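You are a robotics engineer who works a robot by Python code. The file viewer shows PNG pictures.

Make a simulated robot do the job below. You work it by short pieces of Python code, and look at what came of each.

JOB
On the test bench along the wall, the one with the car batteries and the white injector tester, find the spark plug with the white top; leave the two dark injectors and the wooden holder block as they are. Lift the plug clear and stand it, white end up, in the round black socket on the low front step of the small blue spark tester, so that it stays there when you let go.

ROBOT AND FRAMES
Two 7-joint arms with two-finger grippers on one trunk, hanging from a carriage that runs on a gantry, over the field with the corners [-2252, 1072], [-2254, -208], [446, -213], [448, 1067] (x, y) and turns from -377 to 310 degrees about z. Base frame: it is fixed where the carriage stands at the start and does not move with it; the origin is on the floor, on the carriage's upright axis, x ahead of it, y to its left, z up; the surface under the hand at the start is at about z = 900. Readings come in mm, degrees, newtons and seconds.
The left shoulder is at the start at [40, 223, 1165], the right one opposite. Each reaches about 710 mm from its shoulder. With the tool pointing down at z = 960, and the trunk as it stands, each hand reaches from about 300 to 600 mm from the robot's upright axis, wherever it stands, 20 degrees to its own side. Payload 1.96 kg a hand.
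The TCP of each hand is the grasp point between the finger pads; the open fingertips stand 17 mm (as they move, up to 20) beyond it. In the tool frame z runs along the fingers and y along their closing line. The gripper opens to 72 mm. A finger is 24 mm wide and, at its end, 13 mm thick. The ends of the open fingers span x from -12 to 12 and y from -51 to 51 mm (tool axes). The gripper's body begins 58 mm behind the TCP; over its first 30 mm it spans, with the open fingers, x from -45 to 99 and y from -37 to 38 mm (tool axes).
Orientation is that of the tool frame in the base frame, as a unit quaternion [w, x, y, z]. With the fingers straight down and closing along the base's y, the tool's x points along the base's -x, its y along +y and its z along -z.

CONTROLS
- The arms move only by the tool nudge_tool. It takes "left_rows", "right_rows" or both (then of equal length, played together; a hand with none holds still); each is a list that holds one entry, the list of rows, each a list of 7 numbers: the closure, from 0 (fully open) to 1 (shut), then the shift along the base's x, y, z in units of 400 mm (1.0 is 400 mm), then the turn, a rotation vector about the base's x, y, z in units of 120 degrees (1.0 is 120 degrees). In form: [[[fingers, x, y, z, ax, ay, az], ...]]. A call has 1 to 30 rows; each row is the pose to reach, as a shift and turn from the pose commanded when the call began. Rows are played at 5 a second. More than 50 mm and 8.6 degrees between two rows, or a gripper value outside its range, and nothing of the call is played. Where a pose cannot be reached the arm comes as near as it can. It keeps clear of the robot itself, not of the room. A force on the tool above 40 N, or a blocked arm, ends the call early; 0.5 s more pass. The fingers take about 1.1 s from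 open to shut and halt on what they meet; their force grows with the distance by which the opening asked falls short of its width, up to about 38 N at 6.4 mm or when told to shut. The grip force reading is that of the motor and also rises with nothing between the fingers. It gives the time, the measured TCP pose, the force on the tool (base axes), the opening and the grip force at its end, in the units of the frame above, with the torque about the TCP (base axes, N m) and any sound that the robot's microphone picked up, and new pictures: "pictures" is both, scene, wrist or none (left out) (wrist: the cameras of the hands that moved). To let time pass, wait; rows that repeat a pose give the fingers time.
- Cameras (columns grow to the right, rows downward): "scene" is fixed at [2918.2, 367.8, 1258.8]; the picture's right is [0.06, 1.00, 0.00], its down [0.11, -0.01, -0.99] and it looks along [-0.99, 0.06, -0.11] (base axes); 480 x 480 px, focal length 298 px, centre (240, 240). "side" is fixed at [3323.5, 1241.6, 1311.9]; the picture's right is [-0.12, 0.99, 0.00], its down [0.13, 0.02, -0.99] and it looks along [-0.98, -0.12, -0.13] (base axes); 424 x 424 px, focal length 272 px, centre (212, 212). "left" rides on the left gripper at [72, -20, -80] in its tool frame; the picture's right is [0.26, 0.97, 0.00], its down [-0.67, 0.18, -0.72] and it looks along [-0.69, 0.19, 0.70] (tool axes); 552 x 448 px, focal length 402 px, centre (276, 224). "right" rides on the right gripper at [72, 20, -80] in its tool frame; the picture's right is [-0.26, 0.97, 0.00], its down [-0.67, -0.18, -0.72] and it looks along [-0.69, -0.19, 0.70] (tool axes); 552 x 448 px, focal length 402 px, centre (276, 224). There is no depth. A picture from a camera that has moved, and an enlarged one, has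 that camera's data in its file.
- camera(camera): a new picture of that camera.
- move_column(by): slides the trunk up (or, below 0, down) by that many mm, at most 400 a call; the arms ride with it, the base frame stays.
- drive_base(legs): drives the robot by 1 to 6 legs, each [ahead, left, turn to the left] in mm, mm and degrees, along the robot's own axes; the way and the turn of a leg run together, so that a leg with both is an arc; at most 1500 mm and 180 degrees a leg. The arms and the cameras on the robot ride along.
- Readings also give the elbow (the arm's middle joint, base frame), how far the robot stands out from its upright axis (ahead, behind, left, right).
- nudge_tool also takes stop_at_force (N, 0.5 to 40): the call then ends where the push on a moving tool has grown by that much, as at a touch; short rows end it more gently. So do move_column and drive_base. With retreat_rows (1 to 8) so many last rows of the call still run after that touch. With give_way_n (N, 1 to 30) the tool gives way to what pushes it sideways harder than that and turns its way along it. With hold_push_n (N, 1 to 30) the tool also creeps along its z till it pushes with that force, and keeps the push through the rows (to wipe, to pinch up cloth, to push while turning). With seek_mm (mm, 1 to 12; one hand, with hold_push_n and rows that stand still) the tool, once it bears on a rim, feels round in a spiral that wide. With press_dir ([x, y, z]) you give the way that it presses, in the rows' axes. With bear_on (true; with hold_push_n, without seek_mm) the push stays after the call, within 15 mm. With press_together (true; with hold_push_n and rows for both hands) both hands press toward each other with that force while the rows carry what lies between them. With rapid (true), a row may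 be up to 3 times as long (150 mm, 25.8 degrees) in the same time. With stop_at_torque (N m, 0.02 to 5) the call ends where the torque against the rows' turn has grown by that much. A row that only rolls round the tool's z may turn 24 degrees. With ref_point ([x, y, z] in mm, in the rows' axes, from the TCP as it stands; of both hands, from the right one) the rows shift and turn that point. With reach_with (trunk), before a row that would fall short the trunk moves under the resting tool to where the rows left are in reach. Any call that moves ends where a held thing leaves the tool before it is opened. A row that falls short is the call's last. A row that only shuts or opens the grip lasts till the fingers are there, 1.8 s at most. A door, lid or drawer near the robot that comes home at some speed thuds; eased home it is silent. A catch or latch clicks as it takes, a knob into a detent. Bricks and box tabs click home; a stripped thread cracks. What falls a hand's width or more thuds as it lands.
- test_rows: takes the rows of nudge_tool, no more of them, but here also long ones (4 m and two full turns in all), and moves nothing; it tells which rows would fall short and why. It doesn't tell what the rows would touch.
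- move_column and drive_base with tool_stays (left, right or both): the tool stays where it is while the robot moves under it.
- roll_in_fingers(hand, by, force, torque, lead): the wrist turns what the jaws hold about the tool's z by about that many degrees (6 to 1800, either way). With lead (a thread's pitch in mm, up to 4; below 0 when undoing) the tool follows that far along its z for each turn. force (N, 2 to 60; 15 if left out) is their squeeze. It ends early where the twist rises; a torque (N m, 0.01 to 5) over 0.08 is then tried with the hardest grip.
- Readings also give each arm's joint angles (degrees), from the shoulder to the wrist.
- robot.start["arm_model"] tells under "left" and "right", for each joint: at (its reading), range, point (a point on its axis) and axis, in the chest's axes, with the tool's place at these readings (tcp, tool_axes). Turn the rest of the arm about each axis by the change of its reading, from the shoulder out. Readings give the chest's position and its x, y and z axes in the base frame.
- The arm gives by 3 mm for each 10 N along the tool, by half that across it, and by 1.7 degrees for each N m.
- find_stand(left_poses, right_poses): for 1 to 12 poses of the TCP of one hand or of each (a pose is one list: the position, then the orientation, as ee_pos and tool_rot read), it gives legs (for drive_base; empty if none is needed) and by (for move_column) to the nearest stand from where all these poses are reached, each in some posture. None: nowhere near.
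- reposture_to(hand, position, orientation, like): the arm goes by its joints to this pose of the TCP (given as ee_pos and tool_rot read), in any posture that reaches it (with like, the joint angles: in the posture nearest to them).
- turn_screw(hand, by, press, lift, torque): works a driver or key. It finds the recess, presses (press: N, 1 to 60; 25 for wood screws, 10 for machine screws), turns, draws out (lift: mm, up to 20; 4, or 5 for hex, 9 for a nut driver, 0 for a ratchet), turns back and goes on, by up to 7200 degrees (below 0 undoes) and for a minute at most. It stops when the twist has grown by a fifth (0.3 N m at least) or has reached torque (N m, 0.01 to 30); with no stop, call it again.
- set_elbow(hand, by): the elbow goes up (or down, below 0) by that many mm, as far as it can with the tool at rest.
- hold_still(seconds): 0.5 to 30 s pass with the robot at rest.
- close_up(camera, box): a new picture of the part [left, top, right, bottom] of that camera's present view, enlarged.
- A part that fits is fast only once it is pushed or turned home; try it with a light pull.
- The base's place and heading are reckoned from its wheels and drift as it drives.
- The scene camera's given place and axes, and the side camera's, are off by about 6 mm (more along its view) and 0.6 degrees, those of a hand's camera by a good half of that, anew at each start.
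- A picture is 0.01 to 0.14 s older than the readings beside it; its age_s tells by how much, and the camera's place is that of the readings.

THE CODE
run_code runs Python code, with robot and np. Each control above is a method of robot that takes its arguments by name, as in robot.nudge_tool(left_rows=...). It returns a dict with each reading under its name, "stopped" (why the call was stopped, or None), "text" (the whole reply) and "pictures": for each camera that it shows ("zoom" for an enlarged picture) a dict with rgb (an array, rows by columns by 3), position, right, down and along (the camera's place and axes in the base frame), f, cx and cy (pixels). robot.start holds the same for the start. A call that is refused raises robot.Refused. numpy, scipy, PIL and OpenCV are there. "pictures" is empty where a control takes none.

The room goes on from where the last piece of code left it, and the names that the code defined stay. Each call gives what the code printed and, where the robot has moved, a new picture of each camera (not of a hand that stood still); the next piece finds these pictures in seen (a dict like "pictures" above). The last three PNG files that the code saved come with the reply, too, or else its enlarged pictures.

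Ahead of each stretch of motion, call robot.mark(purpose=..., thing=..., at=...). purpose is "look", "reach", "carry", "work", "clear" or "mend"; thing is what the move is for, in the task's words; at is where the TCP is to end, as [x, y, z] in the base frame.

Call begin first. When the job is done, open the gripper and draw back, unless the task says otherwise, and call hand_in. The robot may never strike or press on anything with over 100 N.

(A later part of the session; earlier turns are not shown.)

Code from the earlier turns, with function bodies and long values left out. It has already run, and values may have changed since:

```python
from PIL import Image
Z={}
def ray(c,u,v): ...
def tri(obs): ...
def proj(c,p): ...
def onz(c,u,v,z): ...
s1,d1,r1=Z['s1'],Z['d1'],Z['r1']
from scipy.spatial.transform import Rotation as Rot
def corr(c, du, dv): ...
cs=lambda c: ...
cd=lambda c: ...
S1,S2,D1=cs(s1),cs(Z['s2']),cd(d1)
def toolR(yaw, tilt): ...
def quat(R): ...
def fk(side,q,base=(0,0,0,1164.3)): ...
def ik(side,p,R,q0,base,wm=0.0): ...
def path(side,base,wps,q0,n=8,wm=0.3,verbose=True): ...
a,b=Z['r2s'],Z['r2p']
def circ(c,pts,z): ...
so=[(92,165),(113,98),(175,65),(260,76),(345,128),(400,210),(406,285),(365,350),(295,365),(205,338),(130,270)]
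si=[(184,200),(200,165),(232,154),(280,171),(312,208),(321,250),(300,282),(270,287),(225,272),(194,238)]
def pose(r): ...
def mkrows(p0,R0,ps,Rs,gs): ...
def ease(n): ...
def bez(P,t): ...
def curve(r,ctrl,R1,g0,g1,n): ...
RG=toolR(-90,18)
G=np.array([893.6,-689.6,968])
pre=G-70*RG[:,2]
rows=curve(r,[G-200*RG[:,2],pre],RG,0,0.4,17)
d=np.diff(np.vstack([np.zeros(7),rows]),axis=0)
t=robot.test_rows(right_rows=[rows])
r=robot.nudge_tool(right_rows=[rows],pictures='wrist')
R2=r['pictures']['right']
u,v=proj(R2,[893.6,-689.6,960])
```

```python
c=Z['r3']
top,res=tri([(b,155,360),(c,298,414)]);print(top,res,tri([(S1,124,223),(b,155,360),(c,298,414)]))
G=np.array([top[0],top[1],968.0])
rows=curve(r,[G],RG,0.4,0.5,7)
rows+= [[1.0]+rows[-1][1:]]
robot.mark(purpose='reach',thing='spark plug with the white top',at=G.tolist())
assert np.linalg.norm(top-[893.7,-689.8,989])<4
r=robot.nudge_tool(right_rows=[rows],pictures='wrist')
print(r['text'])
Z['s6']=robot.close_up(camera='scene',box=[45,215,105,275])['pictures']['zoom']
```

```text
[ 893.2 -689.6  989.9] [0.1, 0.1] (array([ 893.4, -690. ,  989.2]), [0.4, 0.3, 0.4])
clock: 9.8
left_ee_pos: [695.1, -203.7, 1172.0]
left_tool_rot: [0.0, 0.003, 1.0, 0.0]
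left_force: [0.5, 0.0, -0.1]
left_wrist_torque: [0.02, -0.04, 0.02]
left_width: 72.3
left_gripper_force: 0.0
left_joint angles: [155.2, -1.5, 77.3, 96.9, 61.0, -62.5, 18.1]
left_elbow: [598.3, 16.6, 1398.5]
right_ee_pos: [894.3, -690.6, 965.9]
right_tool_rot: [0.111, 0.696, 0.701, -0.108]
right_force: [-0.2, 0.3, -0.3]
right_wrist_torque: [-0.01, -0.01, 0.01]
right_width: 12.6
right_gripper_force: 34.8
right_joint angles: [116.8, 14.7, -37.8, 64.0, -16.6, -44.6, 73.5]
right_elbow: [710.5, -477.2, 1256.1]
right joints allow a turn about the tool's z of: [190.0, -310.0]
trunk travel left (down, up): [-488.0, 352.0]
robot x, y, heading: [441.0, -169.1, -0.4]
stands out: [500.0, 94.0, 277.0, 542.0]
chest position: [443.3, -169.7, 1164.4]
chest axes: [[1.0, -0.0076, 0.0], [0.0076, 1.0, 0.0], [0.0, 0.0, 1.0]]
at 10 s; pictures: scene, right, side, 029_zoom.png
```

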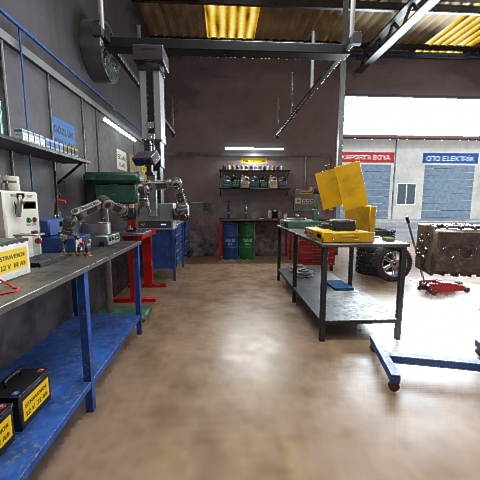

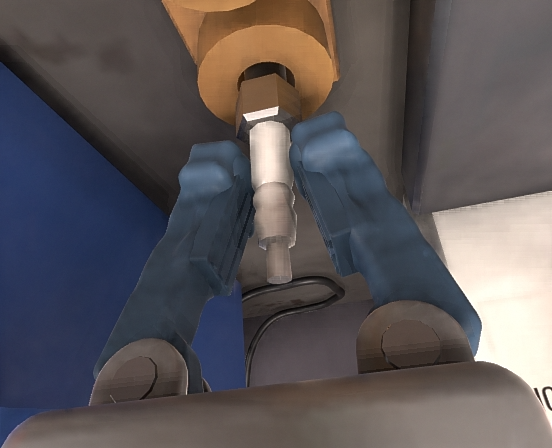

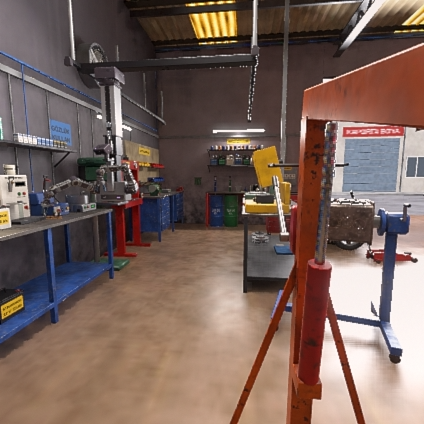

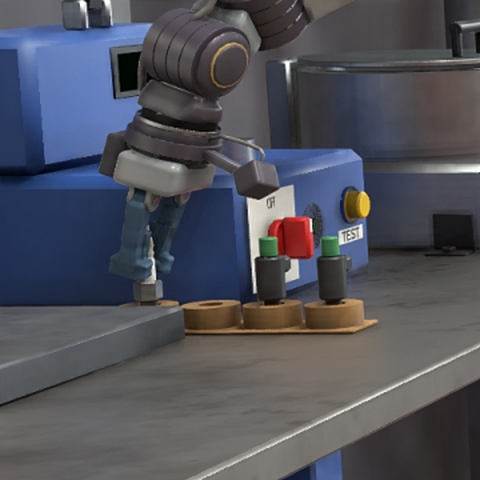

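```python
Rg=r['pictures']['right'];pG,RGm=pose(r)
Z['r4']=robot.close_up(camera='right',box=[130,60,410,290])['pictures']['zoom']
S=np.array([695.0,-714.5,1040.0])
H=np.array([S[0]+0.5,S[1]-0.7,1119])
p0,R0=pose(r)
ps=[p0+[0,0,z] for z in (4,13,27,45)]
P=[p0+[0,0,45],p0+[0,0,175],np.array([830,-695,1150]),np.array([H[0],H[1]+6,1150]),H]
tt=np.linspace(0,1,400);C=np.array([bez(P,t) for t in tt]);s=np.r_[0,np.cumsum(np.linalg.norm(np.diff(C,axis=0),axis=1))]
steps=np.array([23,27,30,32,32,32,30,26,21,15,9,4.]);cum=np.cumsum(steps)/steps.sum()*s[-1]
ps+=[np.array([np.interp(x,s,C[:,i]) for i in range(3)]) for x in cum]
print(np.round(ps))
rows=mkrows(p0,R0,ps,[R0]*len(ps),[1]*len(ps))
t=robot.test_rows(right_rows=[rows]);print(t['text'])
assert 'every row is in reach' in t['text'] and all(p[2]-63>1040 for p in ps if p[0]<850)
robot.mark(purpose='carry',thing='spark plug with the white top',at=H.tolist())
r=robot.nudge_tool(right_rows=[rows],pictures='wrist')
print(r['text'])
Z['r5']=robot.close_up(camera='right',box=[170,0,370,162])['pictures']['zoom']
Z['s7']=robot.close_up(camera='scene',box=[50,200,100,250])['pictures']['zoom']
```

```text
[[ 894. -691.  970.]
 [ 894. -691.  979.]
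 [ 894. -691.  993.]
 [ 894. -691. 1011.]
 [ 893. -691. 1035.]
 [ 889. -691. 1062.]
 [ 878. -692. 1091.]
 [ 856. -694. 1116.]
 [ 827. -696. 1132.]
 [ 795. -700. 1139.]
 [ 764. -703. 1141.]
 [ 738. -707. 1140.]
 [ 717. -710. 1136.]
 [ 703. -712. 1129.]
 [ 696. -714. 1123.]
 [ 696. -715. 1119.]]
every row is in reach
clock: 13.5
left_ee_pos: [695.1, -203.7, 1172.0]
left_tool_rot: [0.0, 0.003, 1.0, 0.0]
left_force: [-0.7, 0.1, 0.2]
left_wrist_torque: [0.0, 0.0, -0.03]
left_width: 72.3
left_gripper_force: 0.1
left_joint angles: [155.2, -1.5, 77.3, 97.0, 61.0, -62.5, 18.2]
left_elbow: [598.3, 16.6, 1398.5]
right_ee_pos: [694.6, -714.8, 1119.2]
right_tool_rot: [0.108, 0.699, 0.698, -0.111]
right_force: [0.2, -0.1, -1.0]
right_wrist_torque: [-0.02, 0.02, 0.03]
right_width: 12.6
right_gripper_force: 37.9
right_joint angles: [150.6, 1.2, -69.3, 105.5, -25.7, -42.0, 47.5]
right_elbow: [618.2, -427.6, 1386.0]
right joints allow a turn about the tool's z of: [140.0, -240.0]
trunk travel left (down, up): [-488.0, 352.0]
robot x, y, heading: [441.0, -169.1, -0.4]
stands out: [306.0, 94.0, 277.0, 568.0]
chest position: [443.3, -169.6, 1164.6]
chest axes: [[1.0, -0.0075, 0.0], [0.0075, 1.0, 0.0001], [0.0, -0.0001, 1.0]]
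at 13 s; pictures: scene, right, side, 031_zoom.png, 034_zoom.png, 035_zoom.png
```

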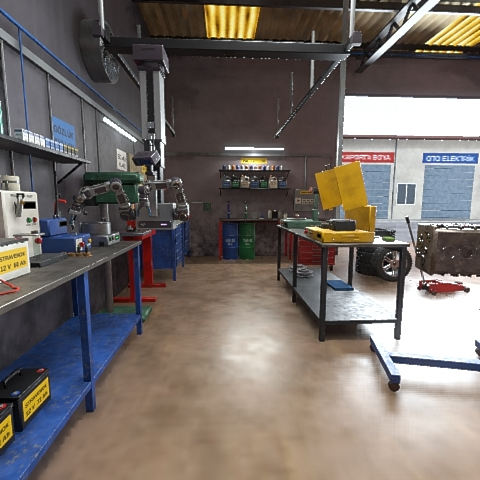

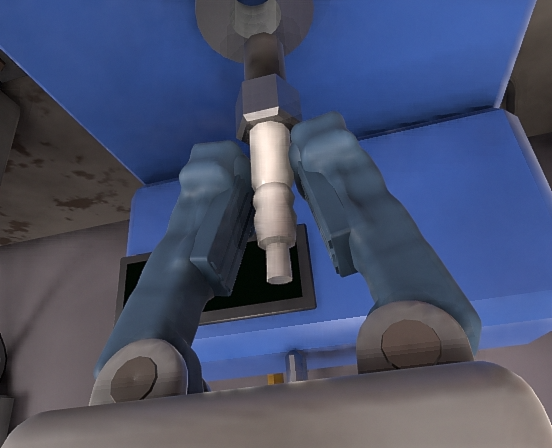

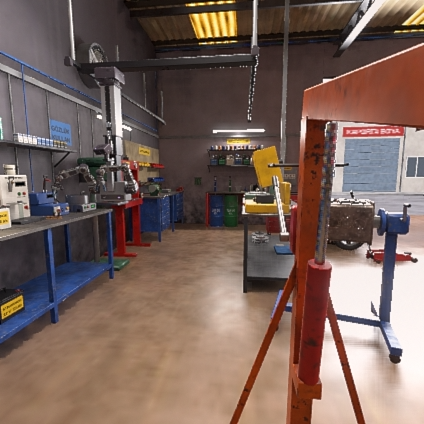

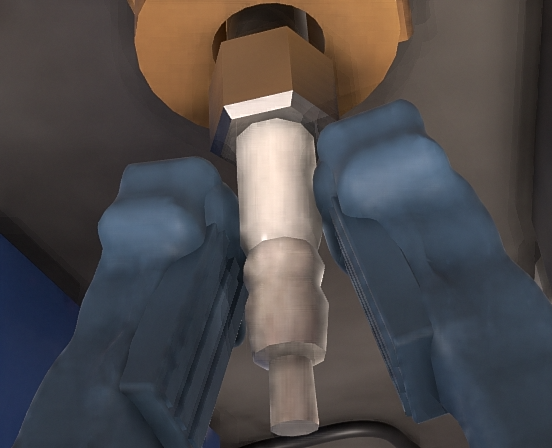

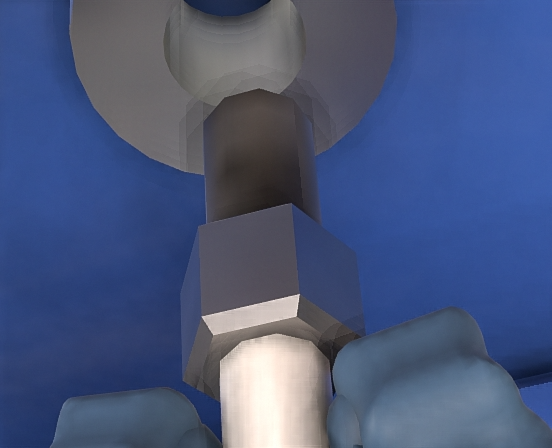

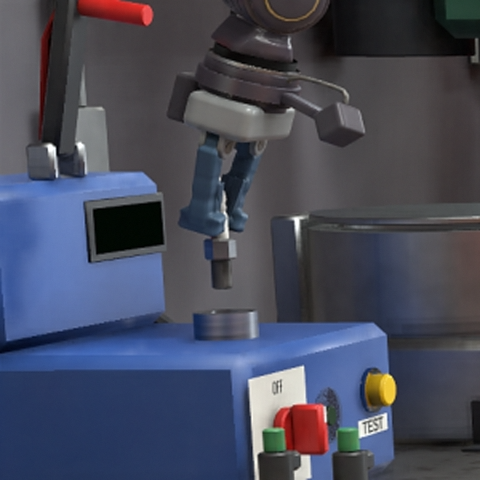

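```python
c5=Z['r5'];S7=cs(Z['s7'])
so5=[(70,0),(76,70),(105,125),(148,159),(200,174),(320,152),(365,118),(390,70),(397,15)]
si5=[(163,35),(170,68),(186,90),(285,86),(301,60),(306,30),(296,2),(172,4)]
for z in (1036,1038,1040,1042): print(z,circ(c5,so5,z),circ(c5,si5,z)[:2],circ(a,so,z)[:2])
# plug's lower end: near rim and side edges
for z in (1054,1056,1058): print(z,circ(c5,[(203,122),(222,98),(259,89),(295,98),(314,122)],z))
print('holder hole seen at grasp',circ(Z['r4'],[(135,50),(150,88),(180,113),(207,126),(345,113),(385,75),(399,30),(140,12)],923.5),pG)
print('scene: socket',proj(S7,[695,-714.5,1040]),'plug foot',proj(S7,pose(r)[0]+[0,0,-63]))
im=Image.fromarray(Z['s7']['rgb']).crop((180,225,280,345)).resize((800,960),Image.BICUBIC);im.save('sc.png')
Z['d7']=robot.close_up(camera='side',box=[40,182,70,212])['pictures']['zoom']
Image.fromarray(Z['d7']['rgb']).save('sd.png')
```

```text
1036 (array([ 692.5, -717.9]), np.float64(44.2), array([-0. , -0.3,  0.2,  0.3, -0.3, -0.4,  0.3,  0. , -0. ])) (array([ 692.7, -717.4]), np.float64(19.5)) (array([ 696.1, -716.9]), np.float64(43.4))
1038 (array([ 692.8, -716.4]), np.float64(43.6), array([-0. , -0.2,  0.2,  0.3, -0.2, -0.4,  0.3,  0. ,  0. ])) (array([ 693.1, -716.1]), np.float64(19.2)) (array([ 695.5, -715.8]), np.float64(43.1))
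1040 (array([ 693.2, -715.1]), np.float64(42.9), array([ 0. , -0.3,  0.2,  0.3, -0.2, -0.3,  0.2,  0.1, -0. ])) (array([ 693.4, -714.6]), np.float64(18.9)) (array([ 695.1, -714.7]), np.float64(42.8))
1042 (array([ 693.5, -713.7]), np.float64(42.3), array([-0. , -0.2,  0.2,  0.2, -0.2, -0.3,  0.3,  0. , -0. ])) (array([ 693.7, -713.3]), np.float64(18.6)) (array([ 694.5, -713.6]), np.float64(42.6))
1054 (array([ 694.4, -718.9]), np.float64(15.2), array([-0.1,  0.1, -0.1,  0.1,  0. ]))
1056 (array([ 694.8, -717.2]), np.float64(14.8), array([-0.1,  0.2, -0.2,  0.1,  0. ]))
1058 (array([ 695.1, -715.7]), np.float64(14.7), array([-0.1,  0.1, -0.1,  0. ,  0. ]))
holder hole seen at grasp (array([ 892.8, -690.8]), np.float64(43.0), array([ 0.1,  0.3, -0.2, -0.2,  0.1,  0.1, -0.1, -0.1])) [ 894.3 -690.6  965.9]
scene: socket [224.1 312.6] plug foot [222.5 291.2]
at 13 s; pictures: sc.png, sd.png
```

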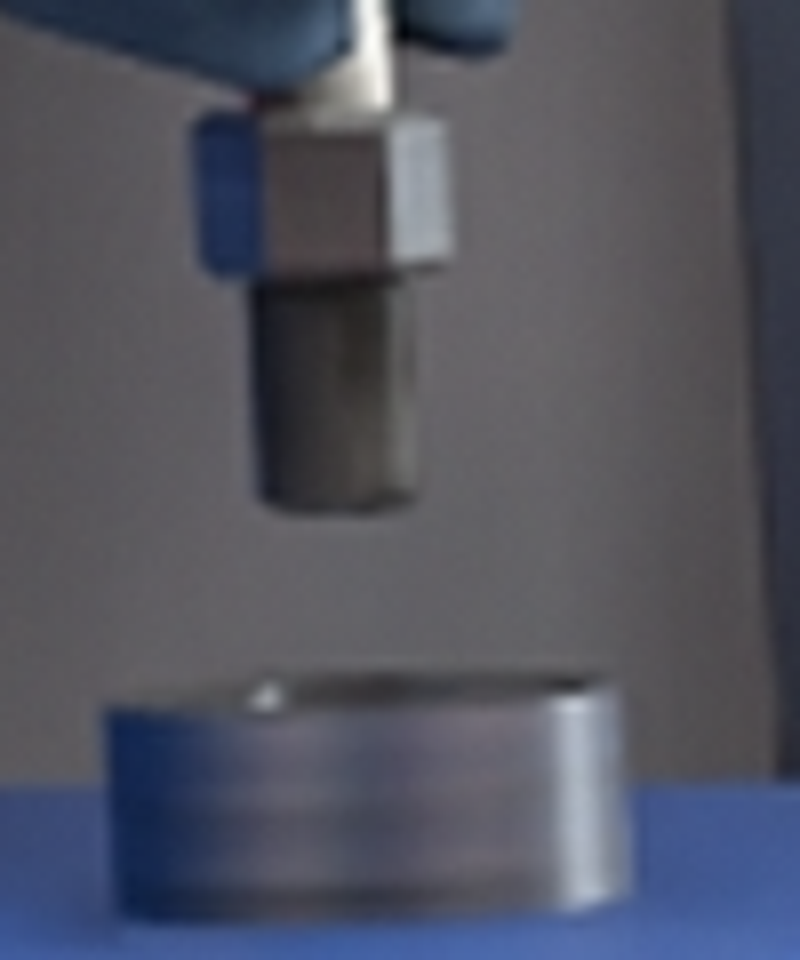

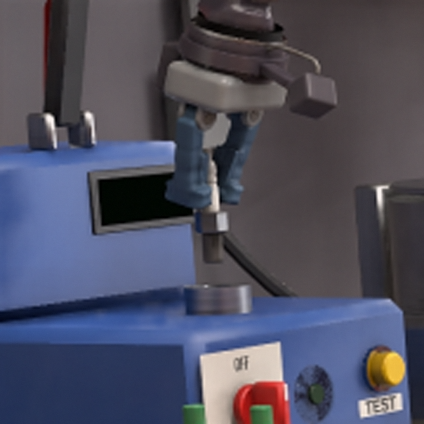

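```python
p0,R0=pose(r)
dz=[3,7,12,17,22,26,29.5,32,33.5,35,36.2,37.4,38.6,39.8]
ps=[p0+np.array([-1.5*min(1,z/7),1.5*min(1,z/7),-z]) for z in dz]
rows=mkrows(p0,R0,ps,[R0]*len(ps),[1]*len(ps))
robot.mark(purpose='carry',thing='spark plug into the round black socket',at=(p0+[-1.5,1.5,-36]).round(1).tolist())
r=robot.nudge_tool(right_rows=[rows],stop_at_force=4,pictures='wrist')
print(r['text'])
Z['r6']=robot.close_up(camera='right',box=[130,0,410,230])['pictures']['zoom']
Z['s8']=robot.close_up(camera='scene',box=[50,200,100,250])['pictures']['zoom']
```

```text
clock: 16.6
left_ee_pos: [695.2, -203.8, 1172.1]
left_tool_rot: [0.0, 0.003, 1.0, 0.0]
left_force: [-0.3, 0.7, -0.5]
left_wrist_torque: [0.0, 0.01, -0.02]
left_width: 72.3
left_gripper_force: 0.1
left_joint angles: [155.2, -1.5, 77.3, 97.0, 61.0, -62.5, 18.2]
left_elbow: [598.3, 16.6, 1398.5]
right_ee_pos: [694.8, -712.3, 1082.9]
right_tool_rot: [0.108, 0.699, 0.698, -0.111]
right_force: [0.0, 0.1, 1.3]
right_wrist_torque: [-0.01, 0.03, -0.01]
right_width: 12.6
right_gripper_force: 38.0
right_joint angles: [147.4, 2.7, -67.2, 109.5, -24.3, -34.9, 47.3]
right_elbow: [629.4, -430.1, 1377.2]
right joints allow a turn about the tool's z of: [140.0, -240.0]
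trunk travel left (down, up): [-488.0, 352.0]
robot x, y, heading: [441.0, -169.1, -0.4]
stands out: [305.0, 94.0, 277.0, 566.0]
chest position: [443.3, -169.8, 1164.7]
chest axes: [[1.0, -0.0076, 0.0], [0.0076, 1.0, -0.0001], [0.0, 0.0001, 1.0]]
at 17 s; pictures: scene, right, side, 039_zoom.png, 040_zoom.png
```

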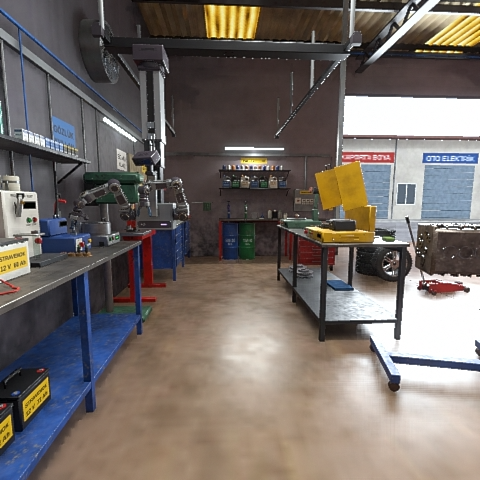

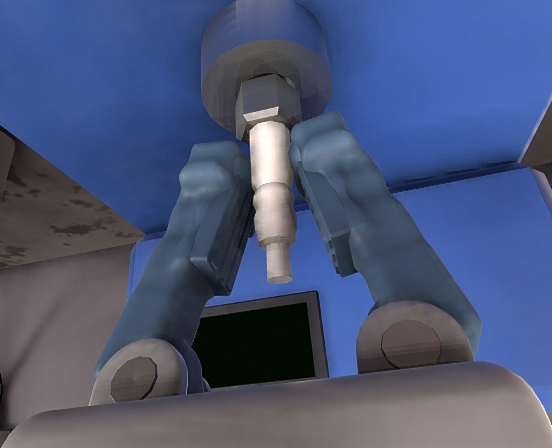

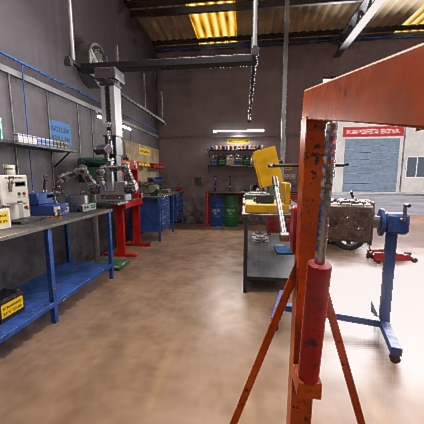

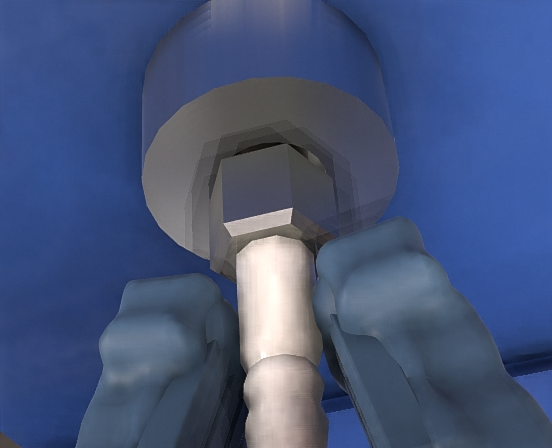

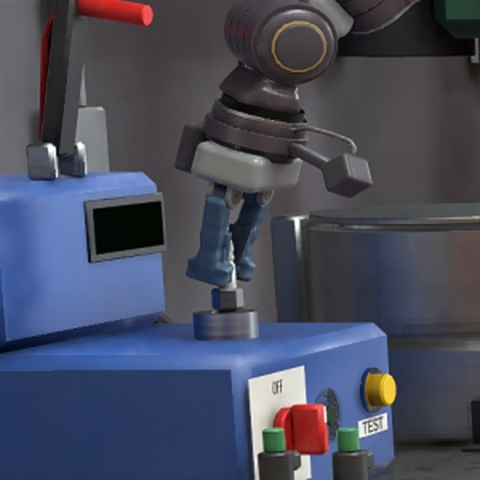

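```python
p0,R0=pose(r)
E=p0+np.array([0,75,105])
ts=ease(8)
ps=[p0]+[bez([p0,p0-70*R0[:,2],E],t) for t in ts]
gs=[0.45]+[max(0,0.45*(1-1.4*t)) for t in ts]
rows=mkrows(p0,R0,ps,[R0]*len(ps),gs)
t=robot.test_rows(right_rows=[rows]);print(t['text'])
assert 'every row is in reach' in t['text']
robot.mark(purpose='clear',thing='spark plug in the socket',at=E.round(1).tolist())
r=robot.nudge_tool(right_rows=[rows],pictures='wrist')
print(r['text'])
Z['s9']=robot.close_up(camera='scene',box=[50,220,100,270])['pictures']['zoom']
Z['d9']=robot.close_up(camera='side',box=[25,175,95,245])['pictures']['zoom']
```

```text
every row is in reach
clock: 19.5
left_ee_pos: [695.1, -203.7, 1172.0]
left_tool_rot: [0.0, 0.003, 1.0, 0.0]
left_force: [-0.3, -0.1, 0.7]
left_wrist_torque: [-0.04, 0.03, 0.01]
left_width: 72.3
left_gripper_force: 0.0
left_joint angles: [155.3, -1.5, 77.3, 96.9, 61.0, -62.6, 18.1]
left_elbow: [598.3, 16.6, 1398.5]
right_ee_pos: [695.0, -637.0, 1186.8]
right_tool_rot: [0.109, 0.698, 0.698, -0.112]
right_force: [-0.1, 1.0, 0.0]
right_wrist_torque: [0.04, 0.04, -0.02]
right_width: 70.1
right_gripper_force: 0.1
right_joint angles: [159.8, -16.0, -67.9, 111.8, -29.1, -54.2, 53.4]
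right_elbow: [579.1, -345.0, 1402.2]
right joints allow a turn about the tool's z of: [120.0, -240.0]
trunk travel left (down, up): [-488.0, 352.0]
robot x, y, heading: [441.0, -169.1, -0.4]
stands out: [307.0, 94.0, 277.0, 491.0]
chest position: [443.3, -169.7, 1164.2]
chest axes: [[1.0, -0.0076, 0.0], [0.0076, 1.0, 0.0], [0.0, 0.0, 1.0]]
at 20 s; pictures: scene, right, side, 044_zoom.png, 045_zoom.png
```

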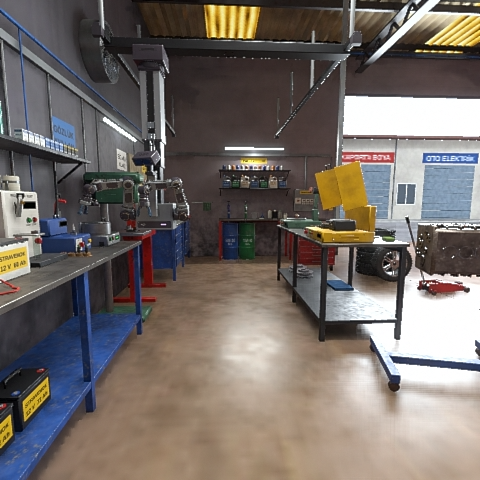

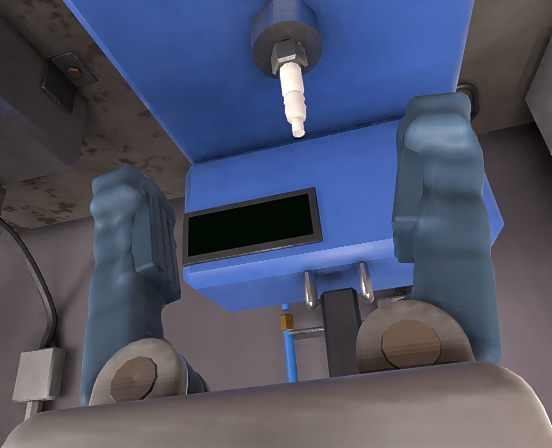

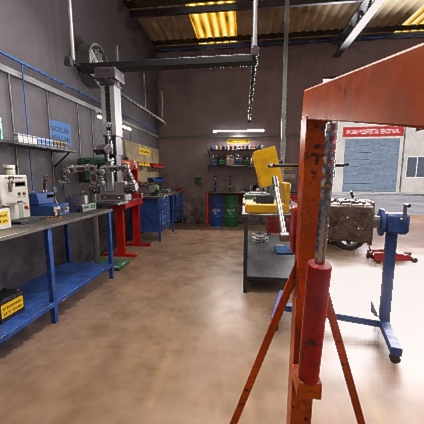

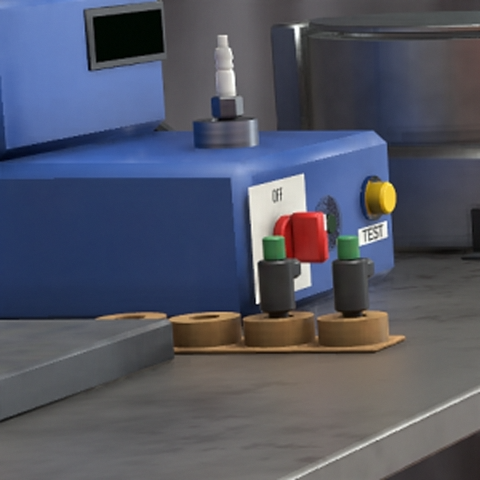

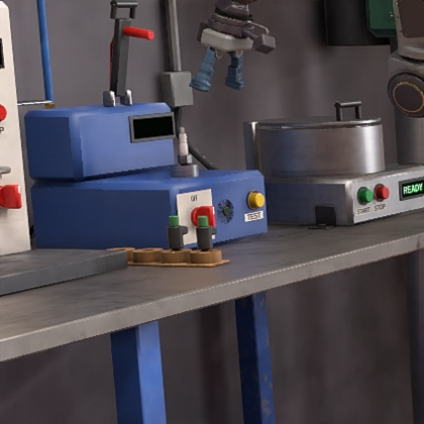

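Request:
hand_in()

```text
Handed in.
```

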